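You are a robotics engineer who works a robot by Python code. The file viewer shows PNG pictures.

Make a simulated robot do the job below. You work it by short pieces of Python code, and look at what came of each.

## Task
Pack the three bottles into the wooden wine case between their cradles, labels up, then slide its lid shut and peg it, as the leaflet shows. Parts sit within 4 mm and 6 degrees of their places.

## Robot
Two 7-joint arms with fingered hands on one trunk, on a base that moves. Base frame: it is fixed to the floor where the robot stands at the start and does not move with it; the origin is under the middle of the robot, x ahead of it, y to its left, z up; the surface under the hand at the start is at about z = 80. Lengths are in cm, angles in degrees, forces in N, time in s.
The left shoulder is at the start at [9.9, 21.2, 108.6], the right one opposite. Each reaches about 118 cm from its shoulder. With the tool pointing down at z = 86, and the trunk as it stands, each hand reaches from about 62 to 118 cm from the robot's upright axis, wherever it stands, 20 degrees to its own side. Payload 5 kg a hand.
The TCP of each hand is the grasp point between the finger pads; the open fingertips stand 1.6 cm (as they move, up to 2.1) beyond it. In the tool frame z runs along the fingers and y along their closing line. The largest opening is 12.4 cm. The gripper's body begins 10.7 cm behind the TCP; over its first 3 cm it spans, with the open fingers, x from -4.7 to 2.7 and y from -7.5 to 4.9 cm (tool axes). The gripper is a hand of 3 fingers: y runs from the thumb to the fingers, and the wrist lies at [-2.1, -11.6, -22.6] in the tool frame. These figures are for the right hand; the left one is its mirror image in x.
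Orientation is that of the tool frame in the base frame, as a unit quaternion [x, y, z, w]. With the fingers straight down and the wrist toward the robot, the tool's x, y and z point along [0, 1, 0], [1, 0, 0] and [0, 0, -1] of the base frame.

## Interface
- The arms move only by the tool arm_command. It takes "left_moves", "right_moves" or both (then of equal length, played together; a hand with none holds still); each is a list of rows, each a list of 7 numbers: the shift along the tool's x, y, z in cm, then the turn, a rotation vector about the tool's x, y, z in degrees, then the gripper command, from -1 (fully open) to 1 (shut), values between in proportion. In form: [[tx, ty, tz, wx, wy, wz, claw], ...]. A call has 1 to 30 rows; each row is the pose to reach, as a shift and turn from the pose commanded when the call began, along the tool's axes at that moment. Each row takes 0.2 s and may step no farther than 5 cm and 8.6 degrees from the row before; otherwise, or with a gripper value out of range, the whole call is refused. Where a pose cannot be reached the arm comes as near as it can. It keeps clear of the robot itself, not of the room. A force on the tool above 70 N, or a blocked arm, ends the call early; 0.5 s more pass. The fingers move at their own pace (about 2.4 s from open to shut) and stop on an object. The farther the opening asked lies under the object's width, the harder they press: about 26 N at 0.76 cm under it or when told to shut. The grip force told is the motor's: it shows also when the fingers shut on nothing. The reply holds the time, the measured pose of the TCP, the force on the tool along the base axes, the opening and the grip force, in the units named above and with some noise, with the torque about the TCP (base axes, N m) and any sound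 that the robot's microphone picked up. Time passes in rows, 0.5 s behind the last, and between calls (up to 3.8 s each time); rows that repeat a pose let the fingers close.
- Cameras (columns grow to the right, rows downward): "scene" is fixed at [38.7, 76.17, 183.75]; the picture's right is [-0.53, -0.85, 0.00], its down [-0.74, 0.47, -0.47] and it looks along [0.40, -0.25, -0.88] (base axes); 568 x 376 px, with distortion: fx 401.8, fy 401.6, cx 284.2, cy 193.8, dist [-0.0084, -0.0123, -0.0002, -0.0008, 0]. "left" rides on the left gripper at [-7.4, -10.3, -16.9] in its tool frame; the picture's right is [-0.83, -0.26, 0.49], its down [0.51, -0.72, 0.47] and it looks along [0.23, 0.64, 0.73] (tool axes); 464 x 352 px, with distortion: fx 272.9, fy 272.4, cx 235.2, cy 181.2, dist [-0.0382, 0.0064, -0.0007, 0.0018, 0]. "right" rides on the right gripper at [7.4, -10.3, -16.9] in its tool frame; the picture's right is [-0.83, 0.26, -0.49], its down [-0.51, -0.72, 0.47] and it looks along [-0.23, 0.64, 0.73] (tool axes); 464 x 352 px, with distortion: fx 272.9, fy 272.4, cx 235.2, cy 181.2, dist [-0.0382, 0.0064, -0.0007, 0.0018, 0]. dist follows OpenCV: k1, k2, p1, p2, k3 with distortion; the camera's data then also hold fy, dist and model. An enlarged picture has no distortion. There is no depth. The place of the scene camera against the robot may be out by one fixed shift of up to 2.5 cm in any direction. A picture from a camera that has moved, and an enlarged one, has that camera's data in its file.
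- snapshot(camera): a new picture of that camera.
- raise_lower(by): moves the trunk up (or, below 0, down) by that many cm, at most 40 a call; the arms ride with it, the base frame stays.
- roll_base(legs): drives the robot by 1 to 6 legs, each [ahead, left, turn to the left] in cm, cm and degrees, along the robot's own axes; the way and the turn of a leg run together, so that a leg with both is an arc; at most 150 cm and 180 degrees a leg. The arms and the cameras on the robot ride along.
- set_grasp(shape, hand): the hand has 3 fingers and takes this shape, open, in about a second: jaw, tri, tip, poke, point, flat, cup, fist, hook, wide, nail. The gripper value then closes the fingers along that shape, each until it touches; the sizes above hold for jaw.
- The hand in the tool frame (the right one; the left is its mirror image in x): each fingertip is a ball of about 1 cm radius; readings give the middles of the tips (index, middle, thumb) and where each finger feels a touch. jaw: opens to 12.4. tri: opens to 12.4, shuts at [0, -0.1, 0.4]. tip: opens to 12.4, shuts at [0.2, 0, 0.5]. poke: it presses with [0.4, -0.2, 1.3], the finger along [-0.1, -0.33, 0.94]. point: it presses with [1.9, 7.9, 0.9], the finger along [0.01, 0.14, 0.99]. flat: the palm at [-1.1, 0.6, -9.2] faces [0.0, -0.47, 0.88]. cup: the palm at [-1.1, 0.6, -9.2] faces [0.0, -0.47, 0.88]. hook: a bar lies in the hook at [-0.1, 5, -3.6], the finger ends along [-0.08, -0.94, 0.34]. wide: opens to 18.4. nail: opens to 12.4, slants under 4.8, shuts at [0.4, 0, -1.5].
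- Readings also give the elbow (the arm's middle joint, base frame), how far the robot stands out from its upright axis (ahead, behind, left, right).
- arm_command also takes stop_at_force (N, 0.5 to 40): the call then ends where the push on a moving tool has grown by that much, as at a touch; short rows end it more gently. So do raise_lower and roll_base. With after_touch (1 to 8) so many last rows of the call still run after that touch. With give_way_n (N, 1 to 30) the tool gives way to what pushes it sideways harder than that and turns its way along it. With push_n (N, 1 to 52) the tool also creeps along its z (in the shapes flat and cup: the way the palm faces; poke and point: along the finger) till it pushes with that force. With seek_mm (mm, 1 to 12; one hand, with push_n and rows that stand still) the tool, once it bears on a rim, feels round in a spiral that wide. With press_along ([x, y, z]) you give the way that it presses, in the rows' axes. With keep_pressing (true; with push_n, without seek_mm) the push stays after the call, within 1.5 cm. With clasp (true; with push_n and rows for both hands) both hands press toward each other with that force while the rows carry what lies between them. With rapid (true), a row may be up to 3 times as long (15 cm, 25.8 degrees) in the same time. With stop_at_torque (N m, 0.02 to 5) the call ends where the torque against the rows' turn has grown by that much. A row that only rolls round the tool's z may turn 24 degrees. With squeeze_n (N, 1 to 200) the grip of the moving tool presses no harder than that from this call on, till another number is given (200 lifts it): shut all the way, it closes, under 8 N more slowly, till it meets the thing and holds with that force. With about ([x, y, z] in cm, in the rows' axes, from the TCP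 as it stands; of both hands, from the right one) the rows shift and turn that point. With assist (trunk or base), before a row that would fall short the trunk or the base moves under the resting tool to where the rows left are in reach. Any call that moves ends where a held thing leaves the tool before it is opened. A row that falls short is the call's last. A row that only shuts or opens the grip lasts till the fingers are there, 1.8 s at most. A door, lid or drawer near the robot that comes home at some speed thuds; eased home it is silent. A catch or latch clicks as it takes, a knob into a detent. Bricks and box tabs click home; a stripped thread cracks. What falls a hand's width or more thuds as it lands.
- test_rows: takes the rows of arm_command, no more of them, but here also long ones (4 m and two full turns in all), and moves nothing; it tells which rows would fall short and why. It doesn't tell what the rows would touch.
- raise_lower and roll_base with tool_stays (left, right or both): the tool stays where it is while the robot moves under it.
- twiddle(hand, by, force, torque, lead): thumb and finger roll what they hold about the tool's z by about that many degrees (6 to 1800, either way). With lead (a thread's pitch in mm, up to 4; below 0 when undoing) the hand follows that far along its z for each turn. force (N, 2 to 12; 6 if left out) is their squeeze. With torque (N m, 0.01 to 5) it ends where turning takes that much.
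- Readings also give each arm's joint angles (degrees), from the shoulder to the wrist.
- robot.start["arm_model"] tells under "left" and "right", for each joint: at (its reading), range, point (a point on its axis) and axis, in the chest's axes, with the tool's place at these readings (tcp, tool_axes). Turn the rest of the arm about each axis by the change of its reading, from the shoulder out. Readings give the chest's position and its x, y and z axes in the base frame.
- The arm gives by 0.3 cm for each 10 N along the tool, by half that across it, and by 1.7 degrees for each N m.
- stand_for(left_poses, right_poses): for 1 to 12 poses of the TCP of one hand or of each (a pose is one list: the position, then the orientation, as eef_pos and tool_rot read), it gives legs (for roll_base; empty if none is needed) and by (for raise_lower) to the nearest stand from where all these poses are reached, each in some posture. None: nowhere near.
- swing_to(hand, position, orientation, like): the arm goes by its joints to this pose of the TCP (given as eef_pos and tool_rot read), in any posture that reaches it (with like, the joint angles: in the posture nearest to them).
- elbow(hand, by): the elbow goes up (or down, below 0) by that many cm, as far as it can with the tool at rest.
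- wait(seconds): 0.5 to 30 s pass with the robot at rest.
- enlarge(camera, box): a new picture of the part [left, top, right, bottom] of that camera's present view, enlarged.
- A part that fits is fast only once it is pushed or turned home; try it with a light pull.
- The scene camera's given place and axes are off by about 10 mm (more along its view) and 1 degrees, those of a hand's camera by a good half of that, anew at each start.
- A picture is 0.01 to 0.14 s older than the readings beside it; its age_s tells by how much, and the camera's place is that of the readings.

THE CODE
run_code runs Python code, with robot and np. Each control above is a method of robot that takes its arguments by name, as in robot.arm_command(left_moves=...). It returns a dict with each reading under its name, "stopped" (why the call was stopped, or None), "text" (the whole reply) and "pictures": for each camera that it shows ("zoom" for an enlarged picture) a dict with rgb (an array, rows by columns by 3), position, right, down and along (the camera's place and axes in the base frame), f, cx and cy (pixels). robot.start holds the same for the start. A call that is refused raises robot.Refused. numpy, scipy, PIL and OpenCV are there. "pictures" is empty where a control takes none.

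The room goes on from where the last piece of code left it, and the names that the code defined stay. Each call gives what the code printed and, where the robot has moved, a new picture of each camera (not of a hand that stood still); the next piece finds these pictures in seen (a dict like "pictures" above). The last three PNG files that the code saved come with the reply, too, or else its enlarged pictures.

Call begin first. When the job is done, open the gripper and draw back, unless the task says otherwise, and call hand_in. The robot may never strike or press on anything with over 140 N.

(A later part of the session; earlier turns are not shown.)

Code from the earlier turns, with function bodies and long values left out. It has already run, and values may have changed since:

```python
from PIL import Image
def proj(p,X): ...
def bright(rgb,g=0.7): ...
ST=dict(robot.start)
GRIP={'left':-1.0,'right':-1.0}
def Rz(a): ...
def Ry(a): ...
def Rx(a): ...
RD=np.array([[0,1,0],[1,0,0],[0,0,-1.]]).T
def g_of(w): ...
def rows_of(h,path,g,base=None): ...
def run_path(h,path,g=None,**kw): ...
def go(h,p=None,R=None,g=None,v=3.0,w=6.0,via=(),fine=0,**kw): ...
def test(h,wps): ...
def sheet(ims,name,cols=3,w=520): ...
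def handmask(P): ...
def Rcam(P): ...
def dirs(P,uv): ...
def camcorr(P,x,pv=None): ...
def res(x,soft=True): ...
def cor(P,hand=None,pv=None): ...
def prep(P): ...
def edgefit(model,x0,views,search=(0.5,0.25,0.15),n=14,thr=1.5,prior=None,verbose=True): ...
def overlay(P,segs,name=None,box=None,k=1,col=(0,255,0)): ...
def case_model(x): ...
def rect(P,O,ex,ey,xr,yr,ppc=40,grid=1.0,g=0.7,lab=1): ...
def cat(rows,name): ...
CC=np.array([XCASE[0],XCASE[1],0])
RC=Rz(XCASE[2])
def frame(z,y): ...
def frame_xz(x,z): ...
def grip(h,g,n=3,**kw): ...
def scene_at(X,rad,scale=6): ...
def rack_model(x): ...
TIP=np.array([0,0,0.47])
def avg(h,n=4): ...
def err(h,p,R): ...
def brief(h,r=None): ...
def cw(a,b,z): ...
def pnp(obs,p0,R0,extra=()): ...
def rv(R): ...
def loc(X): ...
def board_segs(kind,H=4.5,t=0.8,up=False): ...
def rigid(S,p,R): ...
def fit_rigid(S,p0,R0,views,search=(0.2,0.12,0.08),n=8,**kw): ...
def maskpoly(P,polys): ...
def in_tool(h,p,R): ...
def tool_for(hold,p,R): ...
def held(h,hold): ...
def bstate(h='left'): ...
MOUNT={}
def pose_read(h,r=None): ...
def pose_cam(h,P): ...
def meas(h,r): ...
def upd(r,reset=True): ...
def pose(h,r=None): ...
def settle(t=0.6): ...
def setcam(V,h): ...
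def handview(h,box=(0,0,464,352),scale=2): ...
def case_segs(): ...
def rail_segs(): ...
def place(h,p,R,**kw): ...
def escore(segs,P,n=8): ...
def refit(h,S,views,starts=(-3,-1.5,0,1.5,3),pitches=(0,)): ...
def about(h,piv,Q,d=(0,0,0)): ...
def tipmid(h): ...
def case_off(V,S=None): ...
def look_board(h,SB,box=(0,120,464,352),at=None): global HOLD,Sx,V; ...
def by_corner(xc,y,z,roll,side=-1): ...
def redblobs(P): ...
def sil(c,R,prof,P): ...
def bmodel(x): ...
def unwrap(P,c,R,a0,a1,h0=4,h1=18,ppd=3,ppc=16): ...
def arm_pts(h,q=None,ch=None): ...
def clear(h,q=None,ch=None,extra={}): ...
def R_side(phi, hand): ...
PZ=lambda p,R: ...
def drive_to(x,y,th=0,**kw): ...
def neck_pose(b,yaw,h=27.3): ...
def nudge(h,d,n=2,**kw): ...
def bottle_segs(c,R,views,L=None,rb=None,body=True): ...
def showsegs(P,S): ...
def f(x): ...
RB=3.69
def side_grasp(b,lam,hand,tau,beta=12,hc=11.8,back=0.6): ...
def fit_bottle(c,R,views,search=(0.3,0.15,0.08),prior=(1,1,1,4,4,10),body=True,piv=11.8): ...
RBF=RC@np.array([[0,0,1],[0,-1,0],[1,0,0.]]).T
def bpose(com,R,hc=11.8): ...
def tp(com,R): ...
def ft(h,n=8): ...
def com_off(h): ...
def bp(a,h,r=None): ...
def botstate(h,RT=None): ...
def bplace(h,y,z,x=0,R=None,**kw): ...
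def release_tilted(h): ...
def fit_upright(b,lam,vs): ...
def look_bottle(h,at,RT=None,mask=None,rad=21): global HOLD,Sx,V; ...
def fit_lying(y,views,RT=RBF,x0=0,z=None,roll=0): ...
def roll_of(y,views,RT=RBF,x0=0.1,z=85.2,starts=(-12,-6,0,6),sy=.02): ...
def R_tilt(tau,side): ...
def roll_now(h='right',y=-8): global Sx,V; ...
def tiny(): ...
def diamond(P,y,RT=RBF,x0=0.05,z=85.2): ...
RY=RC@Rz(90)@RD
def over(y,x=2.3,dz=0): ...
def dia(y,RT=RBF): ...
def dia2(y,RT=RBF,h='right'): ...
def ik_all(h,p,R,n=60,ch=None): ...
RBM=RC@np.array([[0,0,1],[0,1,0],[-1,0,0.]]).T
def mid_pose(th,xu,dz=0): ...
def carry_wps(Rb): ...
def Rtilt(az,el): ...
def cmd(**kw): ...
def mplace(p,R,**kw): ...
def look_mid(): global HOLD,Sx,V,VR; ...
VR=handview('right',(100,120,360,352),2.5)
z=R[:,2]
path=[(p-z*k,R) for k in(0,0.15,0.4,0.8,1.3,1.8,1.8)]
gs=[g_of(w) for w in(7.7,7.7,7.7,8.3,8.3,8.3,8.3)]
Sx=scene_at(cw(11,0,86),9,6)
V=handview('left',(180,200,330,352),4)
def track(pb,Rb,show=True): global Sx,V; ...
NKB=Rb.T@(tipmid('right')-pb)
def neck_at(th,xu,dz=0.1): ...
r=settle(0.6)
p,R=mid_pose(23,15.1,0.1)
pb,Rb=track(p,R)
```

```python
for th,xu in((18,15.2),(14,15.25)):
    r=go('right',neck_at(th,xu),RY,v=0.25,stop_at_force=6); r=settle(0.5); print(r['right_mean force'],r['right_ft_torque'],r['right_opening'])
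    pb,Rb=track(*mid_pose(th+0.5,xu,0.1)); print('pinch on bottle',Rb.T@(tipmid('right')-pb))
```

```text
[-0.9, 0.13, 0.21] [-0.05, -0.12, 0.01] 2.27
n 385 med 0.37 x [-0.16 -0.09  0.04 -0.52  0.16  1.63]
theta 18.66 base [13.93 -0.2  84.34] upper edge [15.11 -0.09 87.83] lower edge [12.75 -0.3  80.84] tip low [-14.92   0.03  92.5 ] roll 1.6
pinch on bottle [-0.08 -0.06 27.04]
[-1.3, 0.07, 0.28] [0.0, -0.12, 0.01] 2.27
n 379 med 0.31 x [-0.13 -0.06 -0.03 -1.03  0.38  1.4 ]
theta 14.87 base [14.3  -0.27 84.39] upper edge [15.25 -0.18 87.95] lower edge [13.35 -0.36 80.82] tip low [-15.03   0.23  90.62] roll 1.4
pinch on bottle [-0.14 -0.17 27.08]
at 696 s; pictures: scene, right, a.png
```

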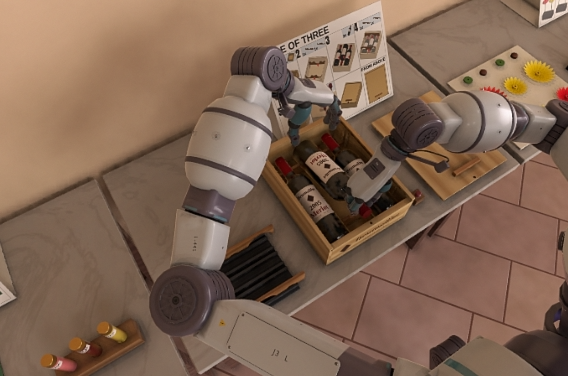

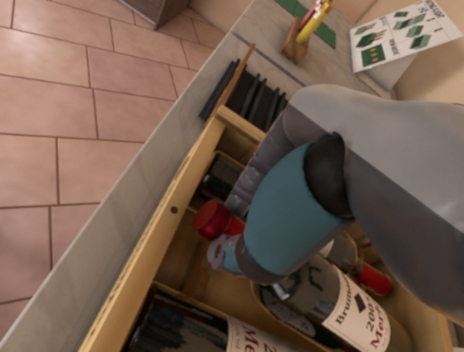

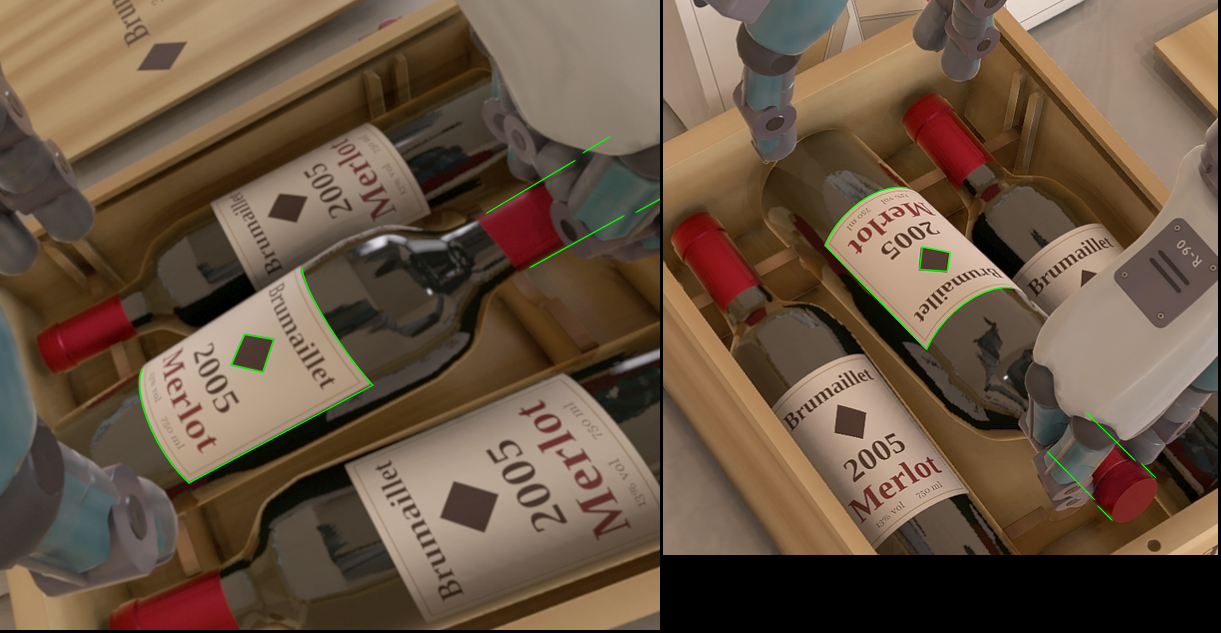

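```python
for th,xu in((9,15.25),(3.5,15.15)):
    r=go('right',neck_at(th,xu),RY,v=0.25,stop_at_force=6); r=settle(0.5); print(r['right_mean force'],r['right_ft_torque'],r['right_opening'],r.get('right_touch'))
    pb,Rb=track(*mid_pose(th+0.7,xu,0.1)); print('pinch on bottle',Rb.T@(tipmid('right')-pb))
```

```text
[-2.73, 0.18, 0.1] [0.02, -0.14, 0.01] 2.28 [[0.24, 1.37, 0.61], None, [0.12, -1.43, 0.29]]
n 389 med 0.26 x [-0.12 -0.09  0.06 -0.41  0.21  2.  ]
theta 9.9 base [14.54 -0.18 84.55] upper edge [15.18 -0.05 88.18] lower edge [13.91 -0.31 80.91] tip low [-15.22  -0.02  88.22] roll 2.0
pinch on bottle [-0.13 -0.03 27.02]
[-3.57, -0.11, 0.14] [-0.02, -0.08, 0.03] 2.29 [[0.17, 1.29, 0.61], None, [0.08, -1.46, 0.54]]
n 384 med 0.26 x [-0.14 -0.11  0.08 -0.81  0.16  1.54]
theta 4.35 base [14.78 -0.27 84.84] upper edge [15.07 -0.18 88.52] lower edge [14.5  -0.37 81.16] tip low [-15.19   0.11  85.61] roll 1.5
pinch on bottle [-0.14 -0.14 27.01]
at 703 s; pictures: scene, right, a.png
```

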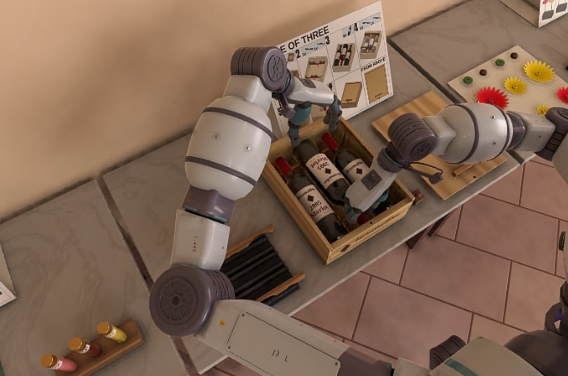

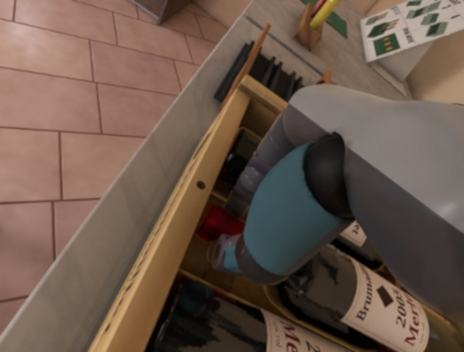

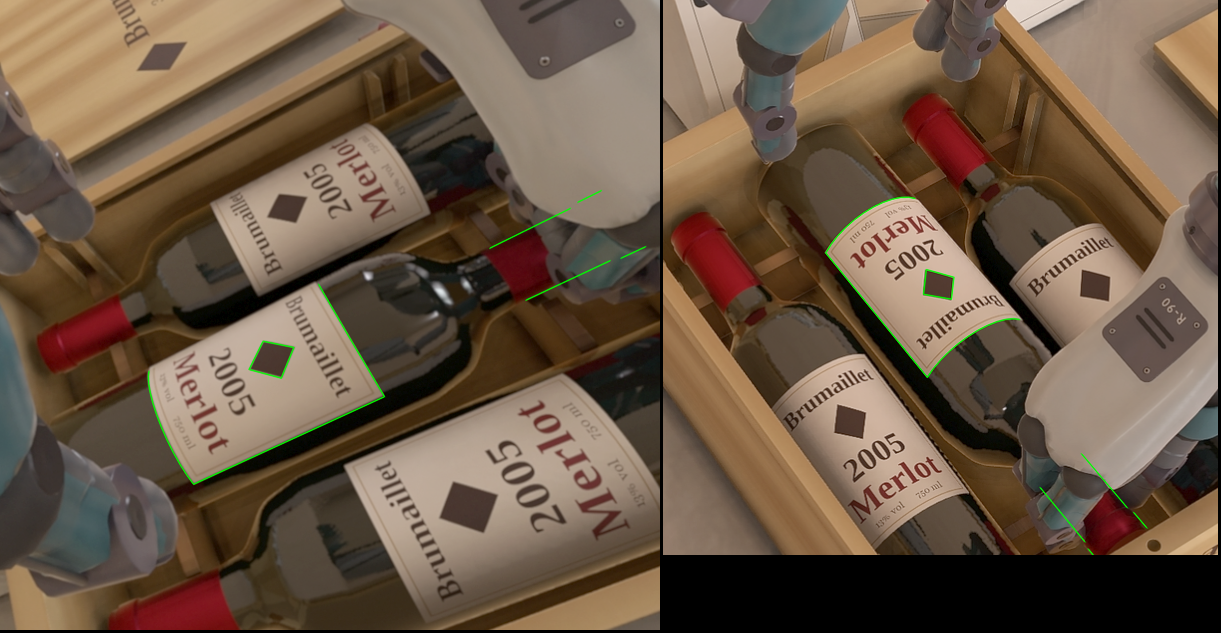

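```python
r=go('right',neck_at(0,15.15,0.0)+[0,0,-0.05],RY,v=0.15,stop_at_force=5); r=settle(0.5); print(r['right_mean force'],r['right_ft_torque'],r['right_opening'],r.get('right_touch'),loc(pose('right')[0]))
pb,Rb=track(*mid_pose(0.3,15.0,0.0)); print('pinch on bottle',Rb.T@(tipmid('right')-pb))
```

```text
[-3.18, -0.37, 3.76] [-0.02, -0.08, -0.05] 2.25 [[0.19, 1.32, 0.57], None, [0.15, -1.47, 0.57]] [-12.04   0.05  86.01]
n 382 med 0.25 x [ 0.01 -0.12 -0.2  -1.05  0.97  1.07]
theta 1.26 base [15.18 -0.34 84.99] upper edge [15.26 -0.27 88.68] lower edge [15.1  -0.41 81.3 ] tip low [-14.79   0.19  84.15] roll 1.1
pinch on bottle [-0.05 -0.11 27.22]
at 706 s; pictures: scene, right, a.png
```

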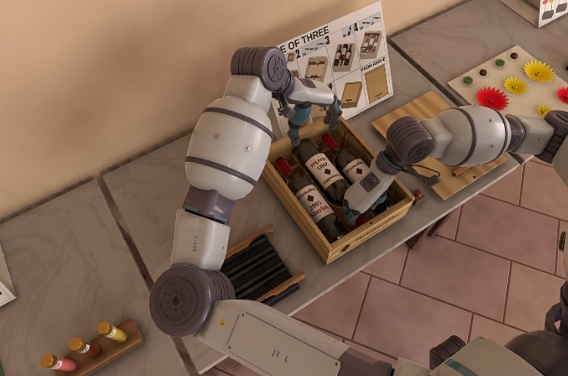

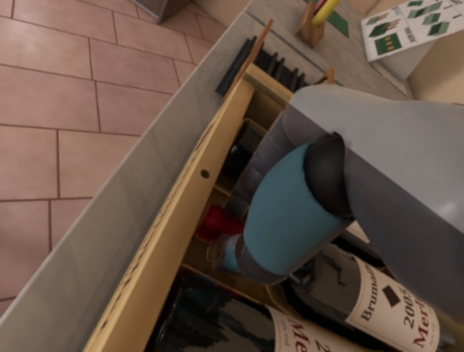

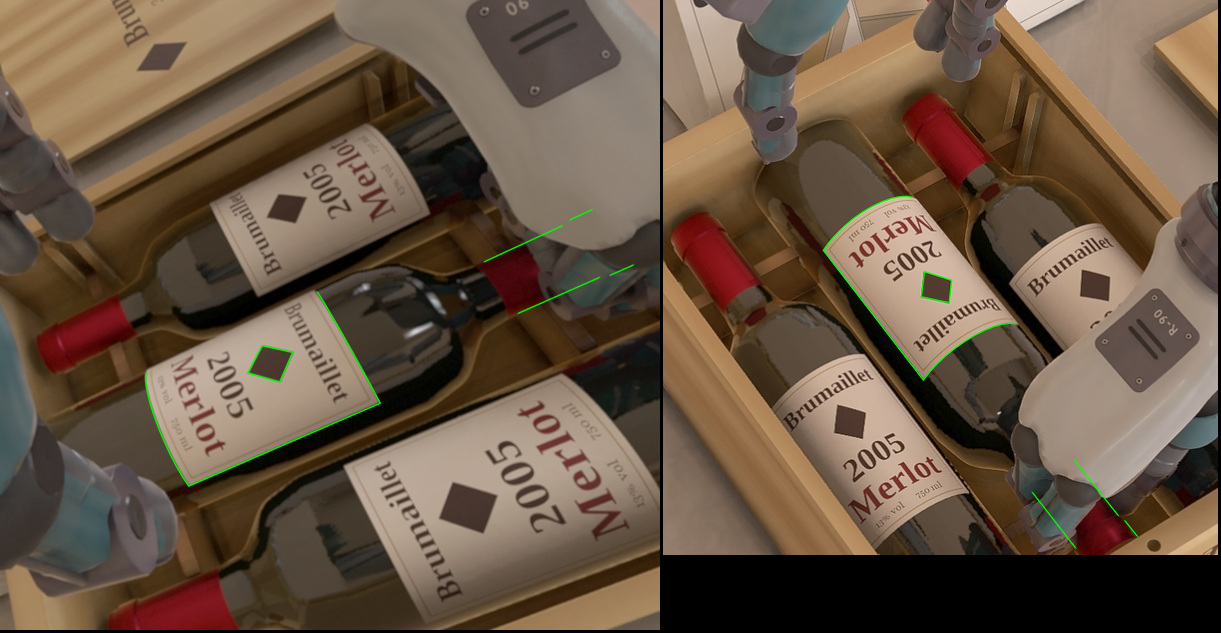

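```python
r=nudge('right',[-0.2,-0.03,-0.05]); print(r['right_mean force'])
r=grip('right',g_of(2.8),4); print(brief('right'))
p,R=pose('right')
path=[(p+[0,0,k],R) for k in(0.2,0.45,0.8,1.2,1.7,2.2)]; gs=[g_of(w) for w in(2.8,2.8,3.3,3.3,3.3,3.3)]
r=cmd(right_moves=rows_of('right',path,gs)); GRIP['right']=gs[-1]; print(brief('right'))
p,R=pose('right')
r=go('right',p+[0,0,13],R,v=1.2,stop_at_force=5); assert not r['stopped']
r=go('right',(78,13,103),RC@Rz(50)@RD,v=2.5); print(brief('right'))
r=go('left',(80,58,104),RC@Rz(-55)@RD,v=2.5); print(brief('left'))
def survey_bottles():
    global V,VR,Sx
    V=handview('left',(200,0,464,352),3); V['mask']=False; maskpoly(V,[[(0,300),(130,480),(130,600),(40,700),(220,880),(220,1056),(0,1056)]]); dx=case_off(V); V['position']=V['position']-dx
    VR=handview('right',(0,0,270,300),3); maskpoly(VR,[[(810,300),(690,480),(640,700),(530,900),(810,900)]]); dx=case_off(VR); VR['position']=VR['position']-dx
    Sx=scene_at(cw(0,0,88),20,6)
    for y,RT in((8,RBF),(0,RBM),(-8,RBF)):
        out=[]
        for P in(V,VR,Sx):
            try: out.append(tuple(float(v) for v in diamond(P,y,RT)))
            except Exception as e: out.append(None)
        print(y,out)
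    cat([[bright(P['rgb'])[::2,::2] for P in(V,VR,Sx)]],'a.png')
survey_bottles()
```

```text
[0.85, 1.02, 6.13]
right p=[69.02 35.31 85.82] z=[-0.  0. -1.] y=[-0.01  1.    0.  ] F=[-0.05, 0.1, 1.06] T=[-0.02, 0.01, -0.01] open=3.15 gf=5.0 q=[86.2, 41.3, -64.4, 122.6, 80.5, -68.8, -18.2] touch=[[0.17, 1.39, 0.47], None, [-0.05, -1.41, 0.46]] stop=None
right p=[68.94 35.32 87.97] z=[-0.    0.01 -1.  ] y=[-0.01  1.    0.01] F=[-0.6, 0.4, -0.2] T=[-0.01, 0.03, -0.02] open=3.35 gf=0.0 q=[87.5, 41.2, -63.4, 123.6, 81.6, -70.0, -16.9] touch=None stop=None
right p=[ 78.15  12.87 102.63] z=[ 0. -0. -1.] y=[0.63 0.77 0.  ] F=[0.3, -0.8, -0.6] T=[0.01, 0.01, 0.0] open=3.43 gf=0.0 q=[94.2, 63.8, -49.5, 122.6, 86.5, -72.9, 3.7] touch=None stop=None
left p=[ 79.9   58.12 103.93] z=[-0.  0. -1.] y=[ 0.58 -0.81 -0.  ] F=[-0.6, -1.2, 0.2] T=[-0.03, 0.01, 0.0] open=8.27 gf=0.1 q=[100.8, 67.0, -56.3, 117.4, 94.1, -70.4, -6.5] touch=None stop=None
n 221 med 0.26 x [-0.16 -0.03  0.07]
n 227 med 0.28 x [-0.05  0.02 -0.1 ]
8 [(-8.4, 0.09, 7458.0), (-9.76, 0.15, 7661.0), (-9.23, 0.04, 7686.0)]
0 [(0.51, -0.32, 7357.0), (1.55, -0.36, 7209.0), (1.73, -0.26, 7628.0)]
-8 [(-8.24, -0.08, 7252.0), (-8.91, -0.04, 7152.0), (-9.62, -0.14, 7517.0)]
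at 722 s; pictures: scene, right, left, a.png
```

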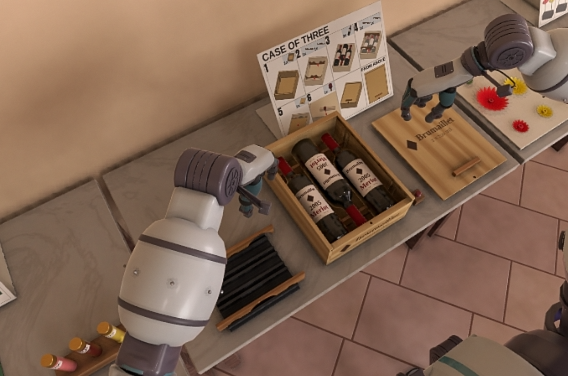

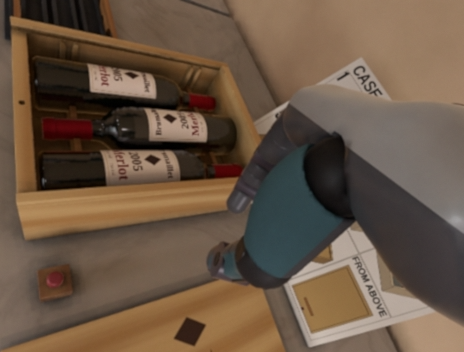

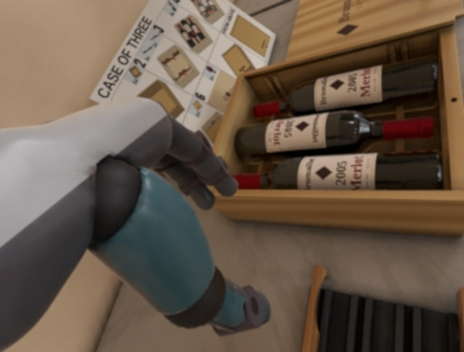

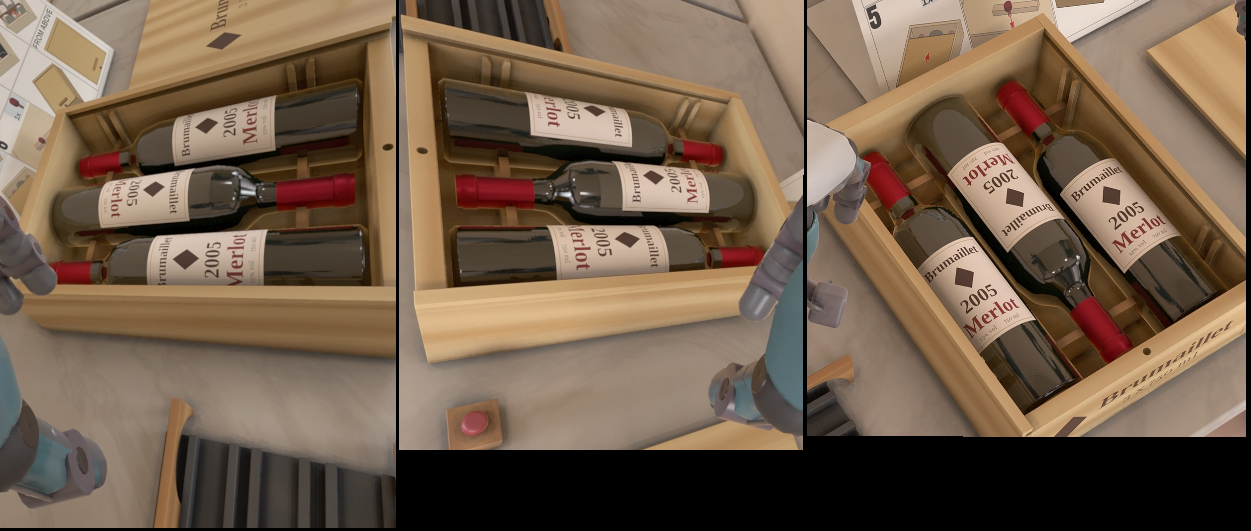

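```python
r=go('left',(72,78,108),Rz(-10)@Ry(-10)@RD,v=2.5)
def touch_top(y,x):
    r=go('right',over(y,x,dz=1.2),RY,via=[(over(y,x,dz=4),RY)],v=1.5,stop_at_force=4); assert not r['stopped']
    f0=np.array(settle(0.5)['right_mean force'])
    r=go('right',over(y,x,dz=-0.15),RY,v=0.15,stop_at_force=4)
    for i in range(6):
        r=nudge('right',[0,0,-0.1])
        if r['right_mean force'][2]-f0[2]>5: break
    print('press',np.array(r['right_mean force'])-f0,loc(pose('right')[0]))
r=go('right',over(-4,2,dz=10),RY,g=1.0,v=2.5,squeeze_n=10); print(brief('right'))
touch_top(0,-2.5)
for i in range(6):
    r=nudge('right',[-0.13,0,0]); a=dia(0,RBM); print(r['right_mean force'],[float(v) for v in a])
    if a[1]>-0.06: break
r=nudge('right',[0.05,0,1.5],n=4); print([float(v) for v in dia(0,RBM)]); tiny()
```

```text
right p=[ 82.84  31.24 100.6 ] z=[-0.  0. -1.] y=[-0.01  1.    0.  ] F=[-1.4, 0.7, 0.6] T=[0.0, -0.03, 0.03] open=0.02 gf=10.0 q=[98.8, 36.5, -55.7, 103.7, 95.5, -81.4, -28.7] touch=None stop=None
press [1.69 0.65 5.41] [-2.56 -0.15 89.85]
[2.68, -0.21, 4.7] [-3.19, 0.12, 15139.0]
[-15.71, 0.3, 13386.0]
at 747 s; pictures: scene, right, left, a.png
```

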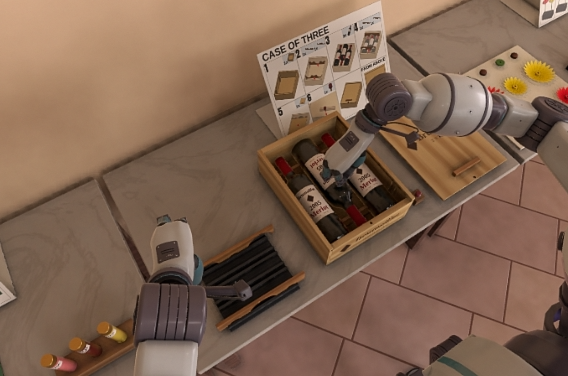

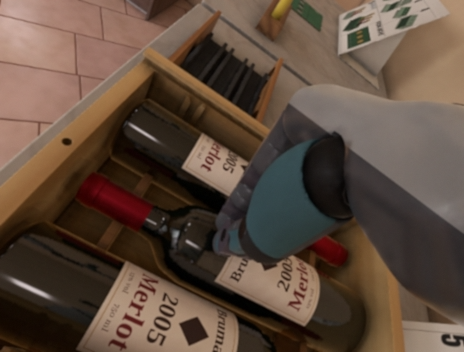

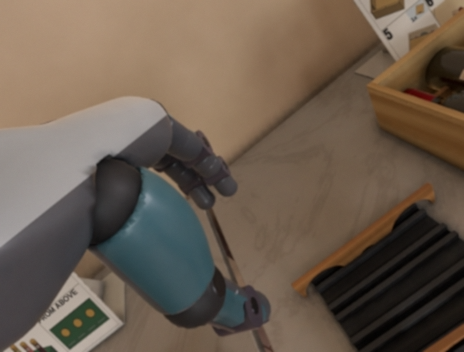

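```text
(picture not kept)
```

```python
touch_top(0,7.5)
print([float(v) for v in dia(0,RBM)])
for i in range(7):
    r=nudge('right',[-0.12,0,0]); a=dia(0,RBM); print(r['right_mean force'],[float(v) for v in a])
    if a[1]>-0.05 or not 6500<a[2]<8500: break
r=nudge('right',[0.08,0,1.5],n=4); print([float(v) for v in dia(0,RBM)]); tiny()
```

```text
press [-1.19 -0.87  5.45] [ 7.5   0.03 89.92]
[3.53, -0.23, 7569.0]
[0.96, 0.5, 6.32] [3.5, -0.21, 7559.0]
[2.23, -0.87, 5.92] [3.78, -0.2, 7568.0]
[2.5, -0.98, 6.27] [3.81, -0.19, 7552.0]
[2.65, -0.5, 8.3] [3.79, -0.18, 7574.0]
[2.69, 0.39, 7.92] [3.71, -0.14, 7559.0]
[2.67, 0.71, 6.31] [3.44, -0.11, 7557.0]
[2.49, 0.64, 6.22] [2.86, -0.07, 7594.0]
[4.31, -0.07, 7560.0]
at 771 s; pictures: scene, right, a.png
```

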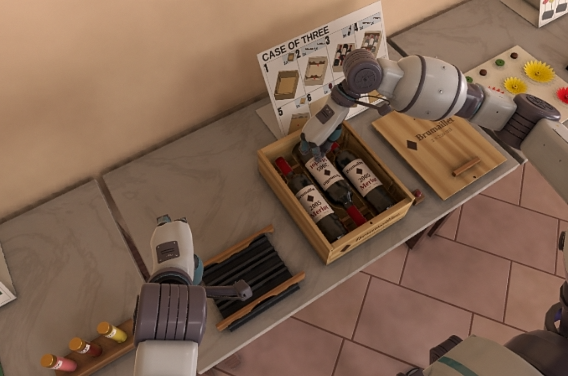

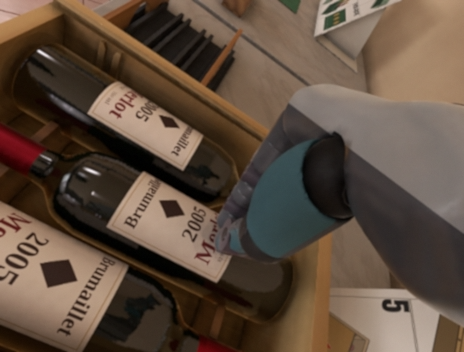

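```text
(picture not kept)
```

```python
def true_up(y,RT,x,tol=1.5,tries=3):
    s=1 if RT is RBF else -1     # d(angle)/d(-y) sign
    for k in range(tries):
        a=float(dia(y,RT)[0]) if k or True else 0
        if k and abs(a)<tol: break
        touch_top(y,x); a=float(dia(y,RT)[0]); a0=a; log=[a]
        if abs(a)>0.7:
            for i in range(10):
                r=nudge('right',[0,np.sign(a0)*s*0.12,0]); d=dia(y,RT); a=float(d[0]); log.append(a)
                assert 6500<d[2]<8500
                if a*np.sign(a0)<0.3: break
        r=nudge('right',[0,0,1.5],n=4); print(y,log,'->',float(dia(y,RT)[0]))
true_up(0,RBM,7.5)
true_up(-8,RBF,2.5)
true_up(8,RBF,2.5)
r=go('right',(78,13,103),RC@Rz(50)@RD,via=[(pose('right')[0]+[0,0,10],RY)],v=2.5)
VR=handview('right',(0,0,270,300),3); maskpoly(VR,[[(810,300),(690,480),(640,700),(530,900),(810,900)]]); dx=case_off(VR); VR['position']=VR['position']-dx
Sx=scene_at(cw(0,0,88),20,6)
for y,RT in((8,RBF),(0,RBM),(-8,RBF)): print(y,[[float(v) for v in diamond(P,y,RT)] for P in(VR,Sx)])
print(edgefit(lambda x:rigid(case_segs(),CC+[x[0],x[1],0],RC@Rz(x[2])),np.zeros(3),[Sx],search=(0.4,0.2,0.1),n=30)); tiny()
```

```text
press [-0.1  -0.18  6.58] [ 7.42 -0.1  89.91]
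0 [3.36, 3.38, 2.02, 1.88, 1.27, 0.78, 0.38, -0.49] -> 2.81
press [-1.25  0.45  6.02] [ 7.49 -0.06 89.94]
0 [1.51, 0.51, 0.69, 0.51, 0.14] -> 3.81
press [-0.06 -0.95  5.27] [ 7.32  0.04 90.  ]
0 [4.37, 4.29, 2.6, 1.54, 1.17, 0.81, 0.28] -> 3.78
press [ 1.18 -0.85  6.13] [ 2.59 -8.01 89.83]
-8 [-9.32, -9.25, -8.4, -7.88, -6.96, -6.09, -6.35, -5.77, -4.83, -4.61, -4.39] -> -8.66
press [1.11 0.74 5.64] [ 2.42 -8.05 89.81]
-8 [-8.81, -8.37, -6.9, -6.23, -5.59, -4.72, -4.51, -4.26, -4.29, -4.24, -4.1] -> -8.45
press [-0.33  0.8   5.87] [ 2.46 -7.89 89.78]
-8 [-8.58, -6.93, -5.15, -4.47, -4.44, -4.19, -4.07, -3.89, -3.67, -3.82, -3.32] -> -7.8
press [ 1.21 -0.03  5.81] [ 2.47  8.07 89.71]
8 [-8.66, -8.21, -7.71, -6.7, -5.98, -6.02, -5.2, -4.28, -3.94, -3.83, -3.64] -> -8.11
press [0.83 0.81 5.7 ] [ 2.48  7.98 89.83]
8 [-8.3, -8.23, -7.71, -6.26, -5.59, -4.2, -4.08, -3.95, -3.76, -3.7, -3.58] -> -7.91
press [-0.33  0.97  6.03] [ 2.59  8.06 89.8 ]
8 [-8.08, -8.11, -7.49, -5.7, -4.87, -4.06, -3.92, -3.71, -3.36, -3.38, -3.32] -> -7.61
n 228 med 0.51 x [-0.03 -0.04 -0.05]
8 [[-8.98, 0.16, 7494.0], [-7.65, 0.02, 7717.0]]
0 [[7.31, -0.22, 6969.0], [7.5, -0.12, 7697.0]]
-8 [[-8.13, -0.08, 7117.0], [-8.07, -0.18, 7585.0]]
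n 233 med 0.17 x [-0.09 -0.02 -0.17]
[-0.09 -0.02 -0.17]
at 1039 s; pictures: scene, right, a.png
```

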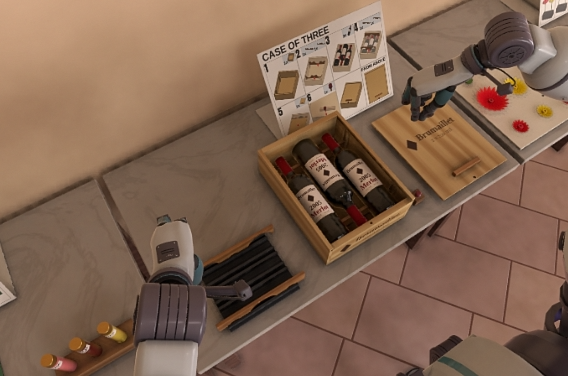

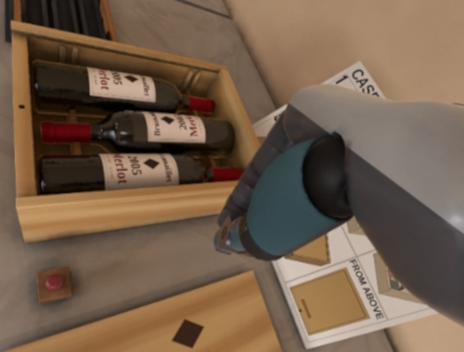

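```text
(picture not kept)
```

```python
for i in range(3):
    Sx=scene_at(cw(0,0,89),11,6); print(ST['time_s'],[float(diamond(Sx,y,RT)[0]) for y,RT in((8,RBF),(0,RBM),(-8,RBF))]); settle(10)
# camera straight above the middle of the case, looking down
def tool_for_cam(h,cpos,along,down):
    along=np.array(along,float)/np.linalg.norm(along); down=np.array(down,float); down-=along*(along@down); down/=np.linalg.norm(down)
    Rc=np.stack([np.cross(down,along),down,along],1); R=Rc@MOUNT[h][1].T; return np.array(cpos)-R@MOUNT[h][0],R
pv,Rv=tool_for_cam('right',cw(-1,0,116),(0.25,-0.3,-1),(-1,0,0)); print(pv,Rv[:,2],Rv[:,1]); print(test('right',[(pv,Rv)])); tiny()
```

```text
1034.8 [-7.76, 7.54, -8.19]
1051.6 [-7.75, 7.54, -8.19]
1062.2 [-7.75, 7.54, -8.19]
[80.65 28.76 95.94] [-0.29  0.23 -0.93] [ 0.85 -0.38 -0.36]
every row is in reach
right fingertips at the last pose, as now bent (base frame): [[81.2, 28.8, 95.1], [81.3, 26.3, 101.2], [79.7, 29.0, 95.9]]
at 1073 s; pictures: scene, a.png
```

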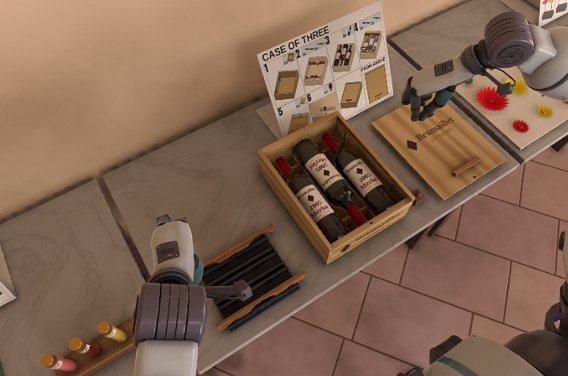

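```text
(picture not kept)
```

```python
pv,Rv=tool_for_cam('right',cw(0,0,121),(0.3,-0.3,-1),(-1,0,0))
r=go('right',pv,Rv,v=2.5); print(brief('right'),clear('right'))
VT=handview('right',(0,60,300,352),4); maskpoly(VT,[[(1200,60),(900,400),(850,760),(1000,950),(1200,950)]]); dx=case_off(VT); VT['position']=VT['position']-dx; print(loc(VT['position']))
cat([[rect(VT,cw(0,0,85.3),RC[:,1],RC[:,0],(13.5,-13.5),(17,-17.5),32,lab=1,g=0.55)]],'a.png')
```

```text
right p=[ 82.56  28.74 100.95] z=[-0.25  0.23 -0.94] y=[ 0.87 -0.37 -0.33] F=[0.7, -0.4, 0.7] T=[0.0, 0.02, 0.03] open=0.02 gf=10.5 q=[110.7, 37.7, -69.6, 114.1, 69.5, -102.6, 96.0] touch=None stop=None {}
n 122 med 0.8 x [-0.06 -0.09 -0.13]
[ -1.06  -0.49 121.7 ]
at 1082 s; pictures: scene, right, a.png
```

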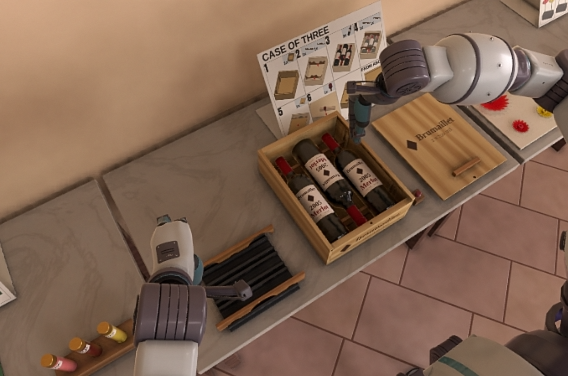

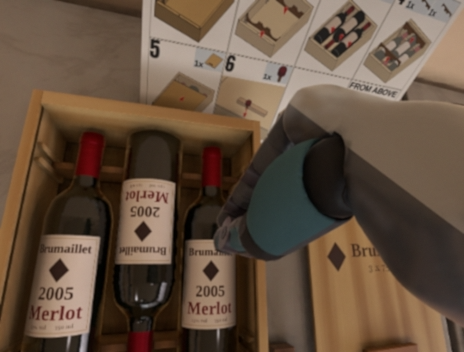

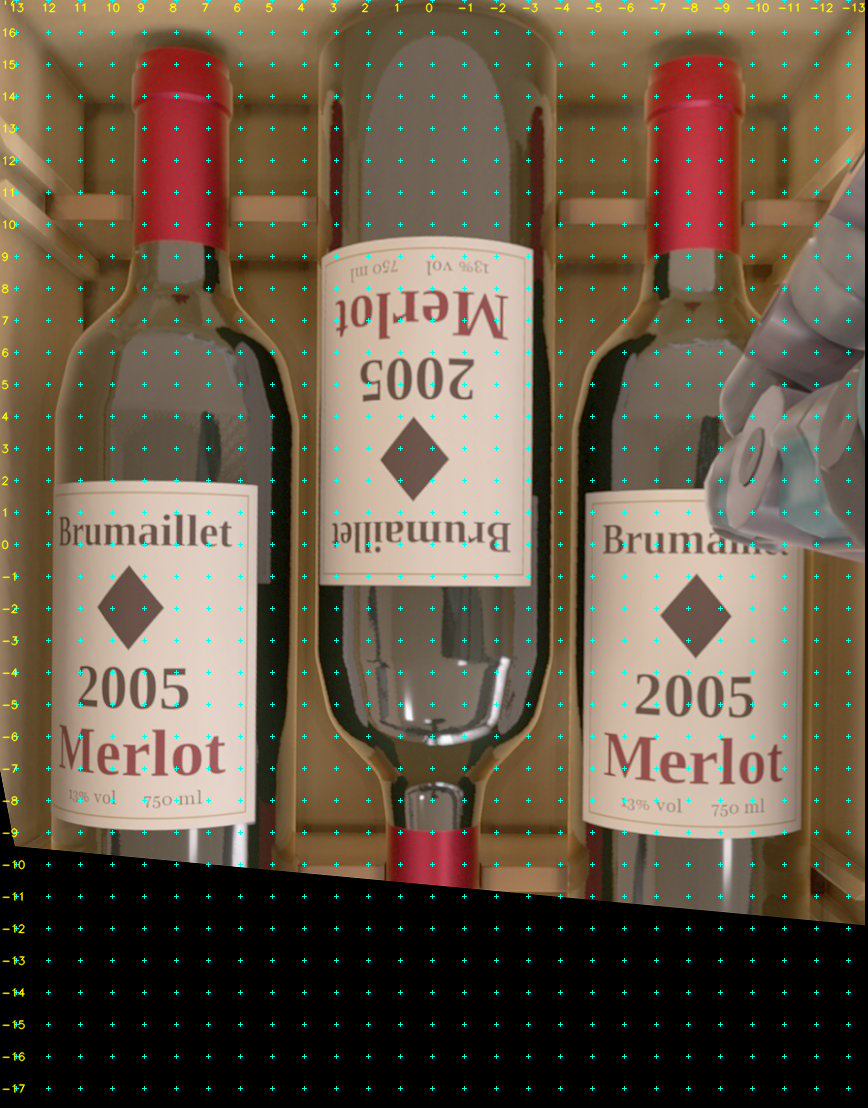

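```python
def straddle(y,x,w,tilt):
    ax=cw(x,y,85.2); half=w/2+1.0; hh=np.sqrt(4.66**2-half**2)
    Q=RC@Rx(tilt)@RC.T; return ax+Q@[0,0,hh+0.45],Q@RY,ax
def spin(y,RT,x,w=3.0,tilt=0,press=8,step=2.0,nmax=10,over_=1.0):
    p,R,ax=straddle(y,x,w,tilt); up=-R[:,2]
    r=go('right',p+up*1.2,R,g=g_of(w),via=[(p+up*1.2+[0,0,4],R)],v=1.5,stop_at_force=4,squeeze_n=200); assert not r['stopped']
    f0=np.array(settle(0.5)['right_mean force'])
    r=go('right',p+up*0.1,R,v=0.2,stop_at_force=4)
    for i in range(10):
        r=nudge('right',-up*0.12)
        if (np.array(r['right_mean force'])-f0)@up>press: break
    s=1 if RT is RBF else -1; a0=float(dia(y,RT)[0]); print('press',np.array(r['right_mean force'])-f0,'a',a0,r['right_fingertips'])
    for i in range(nmax):
        p,R=about('right',ax,RC@Rx(-np.sign(a0)*s*step)@RC.T); r=run_path('right',[(p,R)]*3); d=dia(y,RT)
        print(np.array(r['right_mean force'])-f0,float(d[0]),r['right_fingertips'][0],r['right_fingertips'][2])
        assert 6300<d[2]<8500
        if d[0]*np.sign(a0)<-over_+step/2: break
    p,R=pose('right'); r=nudge('right',-R[:,2]*1.5,n=5); print('->',float(dia(y,RT)[0]))
r=go('right',over(0,7.5,dz=8),RY,v=2.5)
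spin(0,RBM,8.0); tiny()
```

```text
press [-0.53 -0.12  9.36] a 7.75 [[0.15, 2.16, 0.56], [-1.19, -0.49, -5.76], [0.01, -2.66, 0.24]]
[-0.78 -0.58  8.7 ] 7.09 [0.17, 2.35, 0.56] [0.01, -2.52, 0.29]
[0.   0.46 9.57] 5.87 [0.1, 2.32, 0.43] [0.01, -2.52, 0.29]
[ 0.19 -0.36  9.87] 5.72 [0.11, 2.34, 0.6] [0.05, -2.44, 0.32]
[-0.84 -0.74 12.7 ] 4.9 [0.11, 2.34, 0.6] [0.1, -2.33, 0.26]
[-0.69 -1.03 11.9 ] 3.12 [0.11, 2.34, 0.6] [0.06, -2.26, 0.23]
[-0.25 -0.64 11.49] 2.93 [0.11, 2.34, 0.6] [0.06, -2.26, 0.23]
[ 0.03 -1.29 11.68] 2.9 [0.11, 2.34, 0.6] [0.0, -2.18, 0.36]
[-0.38 -0.68  9.48] 6.07 [0.11, 2.46, 0.62] [-0.04, -2.55, 0.47]
[-0.28 -0.43  9.27] 4.42 [0.11, 2.46, 0.62] [-0.04, -2.55, 0.47]
[-1.5   0.01  7.57] 3.57 [0.11, 2.46, 0.62] [-0.04, -2.55, 0.47]
STOPPED: stopped in row 5 (right hand): the held thing left the tool; the commanded pose is now the measured one
-> 6.81
at 1113 s; pictures: scene, right, a.png
```

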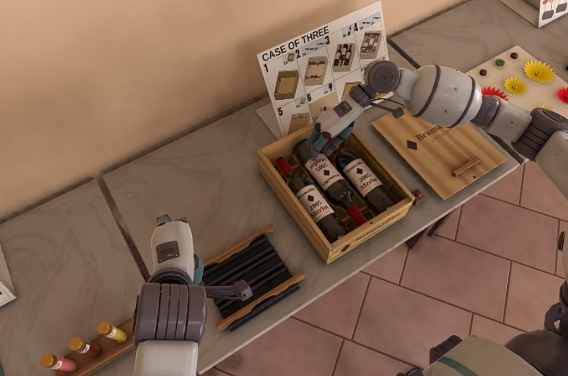

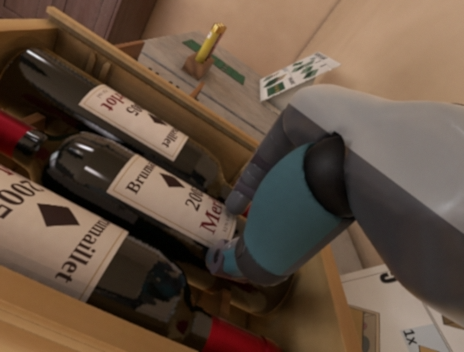

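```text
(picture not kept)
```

```python
import os,glob
fs=sorted(glob.glob('*zoom*.png')+glob.glob('*/*zoom*.png')); print(len(fs),fs[:3],fs[-3:]); print(Image.open(fs[-1]).info); print([f for f in os.listdir('.') if 'zoom' not in f][-12:]); tiny()
```

```text
1112 ['pics/002_zoom.png', 'pics/003_zoom.png', 'pics/004_zoom.png'] ['pics/996_zoom.png', 'pics/998_zoom.png', 'pics/999_zoom.png']
{}
['now.json', '.link', '.new', 'a.png', '.mark', 'c.png', '.shown', 'printed.txt', 'pics', 'b.png']
at 1113 s; pictures: a.png
```

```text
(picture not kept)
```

```python
def spin(y,RT,x,w=5.0,tilt=0,press=16,step=2.0,nmax=9,over_=1.0,verbose=True):
    p,R,ax=straddle(y,x,w,tilt); up=-R[:,2]
    r=go('right',p+up*1.0,R,g=g_of(w),via=[(p+up*1.0+[0,0,4],R)],v=1.5,stop_at_force=4,squeeze_n=200); assert not r['stopped']
    f0=np.array(settle(0.5)['right_mean force'])
    r=go('right',p+up*0.1,R,v=0.2,stop_at_force=5)
    for i in range(10):
        r=nudge('right',-up*0.17)
        if (np.array(r['right_mean force'])-f0)@up>press: break
    s=1 if RT is RBF else -1; a0=float(dia(y,RT)[0]); print('press',np.array(r['right_mean force'])-f0,'a',a0,r['right_fingertips'],r.get('right_touch'))
    log=[]
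    for i in range(nmax):
        p,R=about('right',ax,RC@Rx(-np.sign(a0)*s*step)@RC.T); r=run_path('right',[(p,R)]*3); d=dia(y,RT)
        log.append((round(float((np.array(r['right_mean force'])-f0)@up),1),float(d[0])))
        assert 6300<d[2]<8500
        if d[0]*np.sign(a0)<-over_+step/2: break
    print(log)
    p,R=pose('right'); r=nudge('right',-R[:,2]*1.6,n=6); print('->',float(dia(y,RT)[0]))
p,R=pose('right'); r=go('right',p+[0,0,3],R)
spin(0,RBM,8.7,w=5.4,tilt=-6)
for i in range(3): settle(10); print(ST['time_s'],float(dia(0,RBM)[0]))
tiny()
```

```text
press [ 0.46  0.09 13.42] a 7.4 [[-0.01, 3.75, 0.61], [-1.17, -0.46, -5.65], [0.0, -3.86, 0.49]] [[-0.03, 2.99, 0.85], None, [-0.06, -3.21, 0.78]]
[(11.3, 5.39), (11.5, 3.92), (11.6, 2.76), (12.1, 2.78), (12.7, 2.59), (13.0, 2.56), (13.7, 2.52), (12.7, 2.37), (15.0, 2.32)]
STOPPED: stopped in row 8 (right hand): the held thing left the tool; the commanded pose is now the measured one
-> 6.16
1148.6 6.17
1158.6 6.17
1168.6 6.17
at 1169 s; pictures: scene, right, a.png
```

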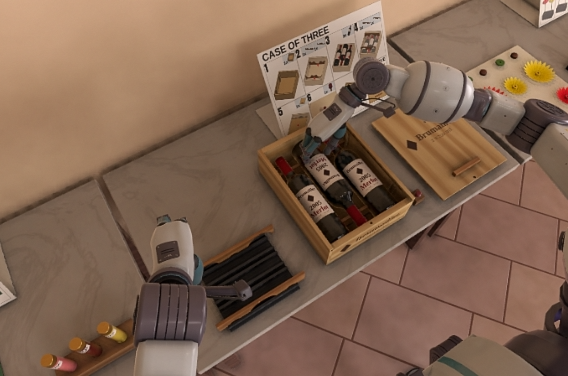

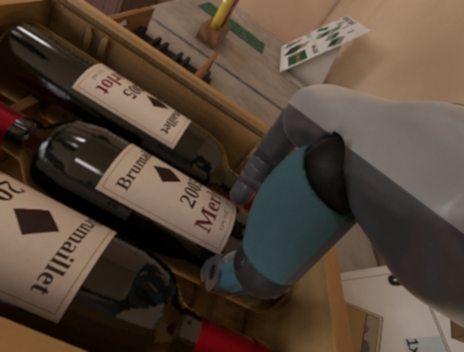

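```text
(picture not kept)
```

```python
def dia_any(y,RT):
    out=[]
    for P in(scene_at(cw(-2 if RT is RBF else 2,y,89),5,6),):
        try:
            d=diamond(P,y,RT)
            if 6600<d[2]<8300: out.append(float(d[0]))
        except Exception: pass
    if not out:
        try:
            uv=proj(cor(robot.snapshot(camera='right')['pictures']['right'],'right'),cw(-2 if RT is RBF else 2,y,89))[0]
            b=[int(np.clip(uv[0]-55,0,354)),int(np.clip(uv[1]-44,0,264))]; P=handview('right',(b[0],b[1],b[0]+110,b[1]+88),4); d=diamond(P,y,RT)
            if 6300<d[2]<8500: out.append(float(d[0]))
        except Exception: pass
    return out[0] if out else None
p,R=pose('right'); pS,RS,axS=straddle(-8,-12.9,5.3,-29); up=-RS[:,2]
print(test('right',[(pS+[0,0,10],RS),(pS,RS)]))
r=go('right',pS+up*0.8+[0,0,8],RS,g=g_of(5.3),via=[(p+[0,0,9],R)],v=2.0); print(brief('right'),clear('right'))
r=go('right',pS+up*0.8,RS,v=0.6,stop_at_force=3); print(brief('right')); print(dia_any(-8,RBF))
Sx=scene_at(cw(-10,-5,90),11,6); V=handview('right',(100,100,464,352),2)
cat([[bright(V['rgb']),bright(Sx['rgb'])]],'a.png')
```

```text
every row is in reach
right fingertips at the last pose, as now bent (base frame): [[68.0, 31.8, 86.0], [69.4, 31.3, 93.3], [68.1, 25.5, 89.7]]
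right p=[68.04 29.24 96.82] z=[ 0.   -0.48 -0.88] y=[-0.01  0.88 -0.48] F=[-0.6, 0.0, -0.9] T=[0.0, 0.0, -0.02] open=5.46 gf=0.0 q=[111.0, 36.1, -75.0, 123.1, 89.1, -93.9, -4.6] touch=None stop=None {}
right p=[68.16 29.34 88.86] z=[ 0.   -0.48 -0.88] y=[-0.01  0.88 -0.48] F=[-0.1, -0.5, -0.2] T=[-0.01, -0.04, 0.0] open=5.46 gf=0.0 q=[105.5, 36.8, -79.5, 122.7, 81.4, -89.5, -6.2] touch=None stop=None
-8.28
at 1177 s; pictures: scene, right, a.png
```

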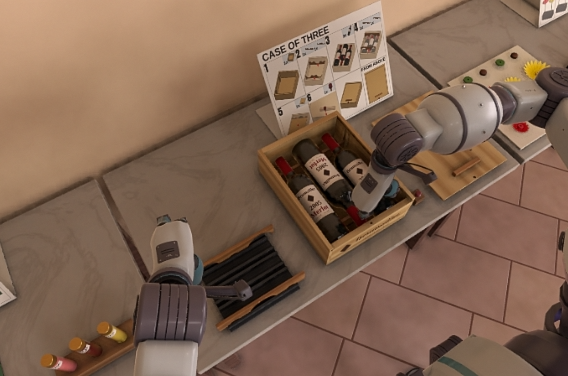

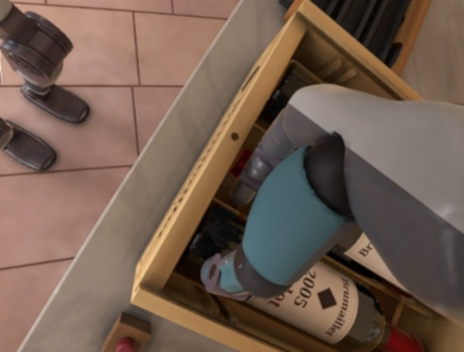

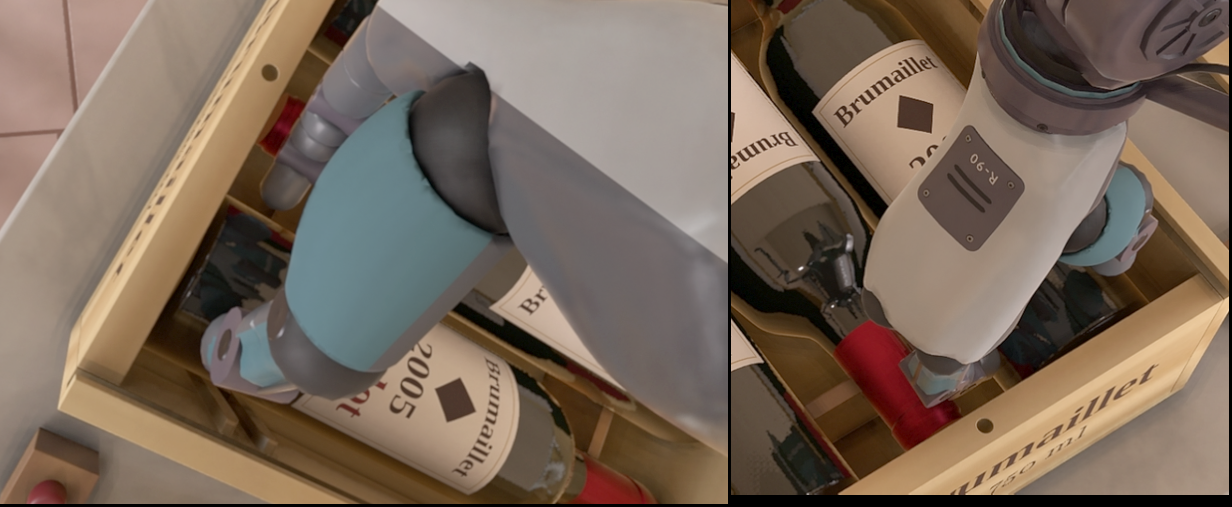

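```python
def turn_here(y,RT,ax,press,nmax,step=2.0,target=-1.0):
    f0=np.array(settle(0.5)['right_mean force']); s=1 if RT is RBF else -1
    a0=dia_any(y,RT); up=-pose('right')[1][:,2]
    def F(r): return float((np.array(r['right_mean force'])-f0)@(-pose('right')[1][:,2]))
    for i in range(16):
        r=nudge('right',-up*0.2)
        if F(r)>press: break
    print('press',round(F(r),1),dia_any(y,RT),r['right_fingertips'],r.get('right_touch'),r['right_grip_force'])
    for i in range(nmax):
        p,R=about('right',ax,RC@Rx(-np.sign(a0)*s*step)@RC.T); p=p+R[:,2]*np.clip((press-F(r))*0.03,-0.15,0.15)
        r=run_path('right',[(p,R)]*3); a=dia_any(y,RT)
        print(round(F(r),1),(np.array(r['right_mean force'])-f0).round(1),a,r['right_opening'],r['right_grip_force'],r['right_ft_torque'])
        if a is None or a*np.sign(a0)<target+step/2: break
    return r
r=turn_here(-8,RBF,axS,24,6); tiny()
```

```text
press 27.7 -4.9 [[0.01, 3.54, 0.57], [-1.26, -0.44, -6.73], [-0.02, -3.93, 0.31]] [[0.01, 3.04, 0.78], None, [-0.07, -3.32, 0.73]] 4.9
24.4 [ 0.7 10.5 22.1] -4.63 5.59 5.0 [-0.1, -0.05, 0.0]
22.4 [-1.2  8.8 20.6] -5.04 5.7 4.4 [-0.09, -0.05, -0.02]
20.5 [-1.5  7.4 19.1] -4.49 5.78 5.2 [-0.18, 0.01, -0.03]
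22.7 [-1.2  7.9 21.2] -4.22 5.87 4.8 [-0.28, -0.02, 0.03]
23.5 [-0.4 11.8 20.7] -3.99 5.78 5.2 [-0.85, -0.02, -0.01]
25.4 [-0.2 13.8 22. ] -3.86 5.68 4.8 [-1.35, -0.01, -0.01]
at 1197 s; pictures: scene, right, a.png
```

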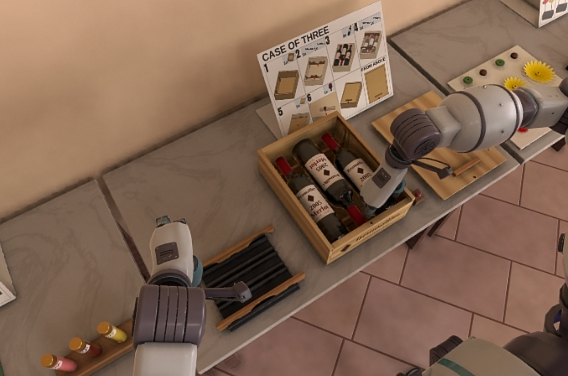

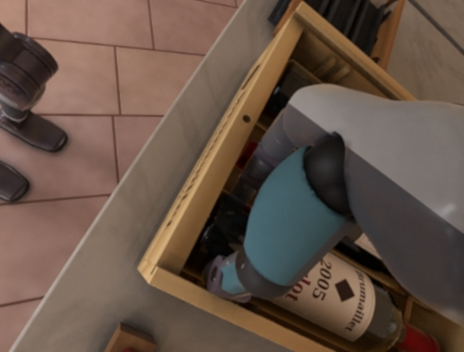

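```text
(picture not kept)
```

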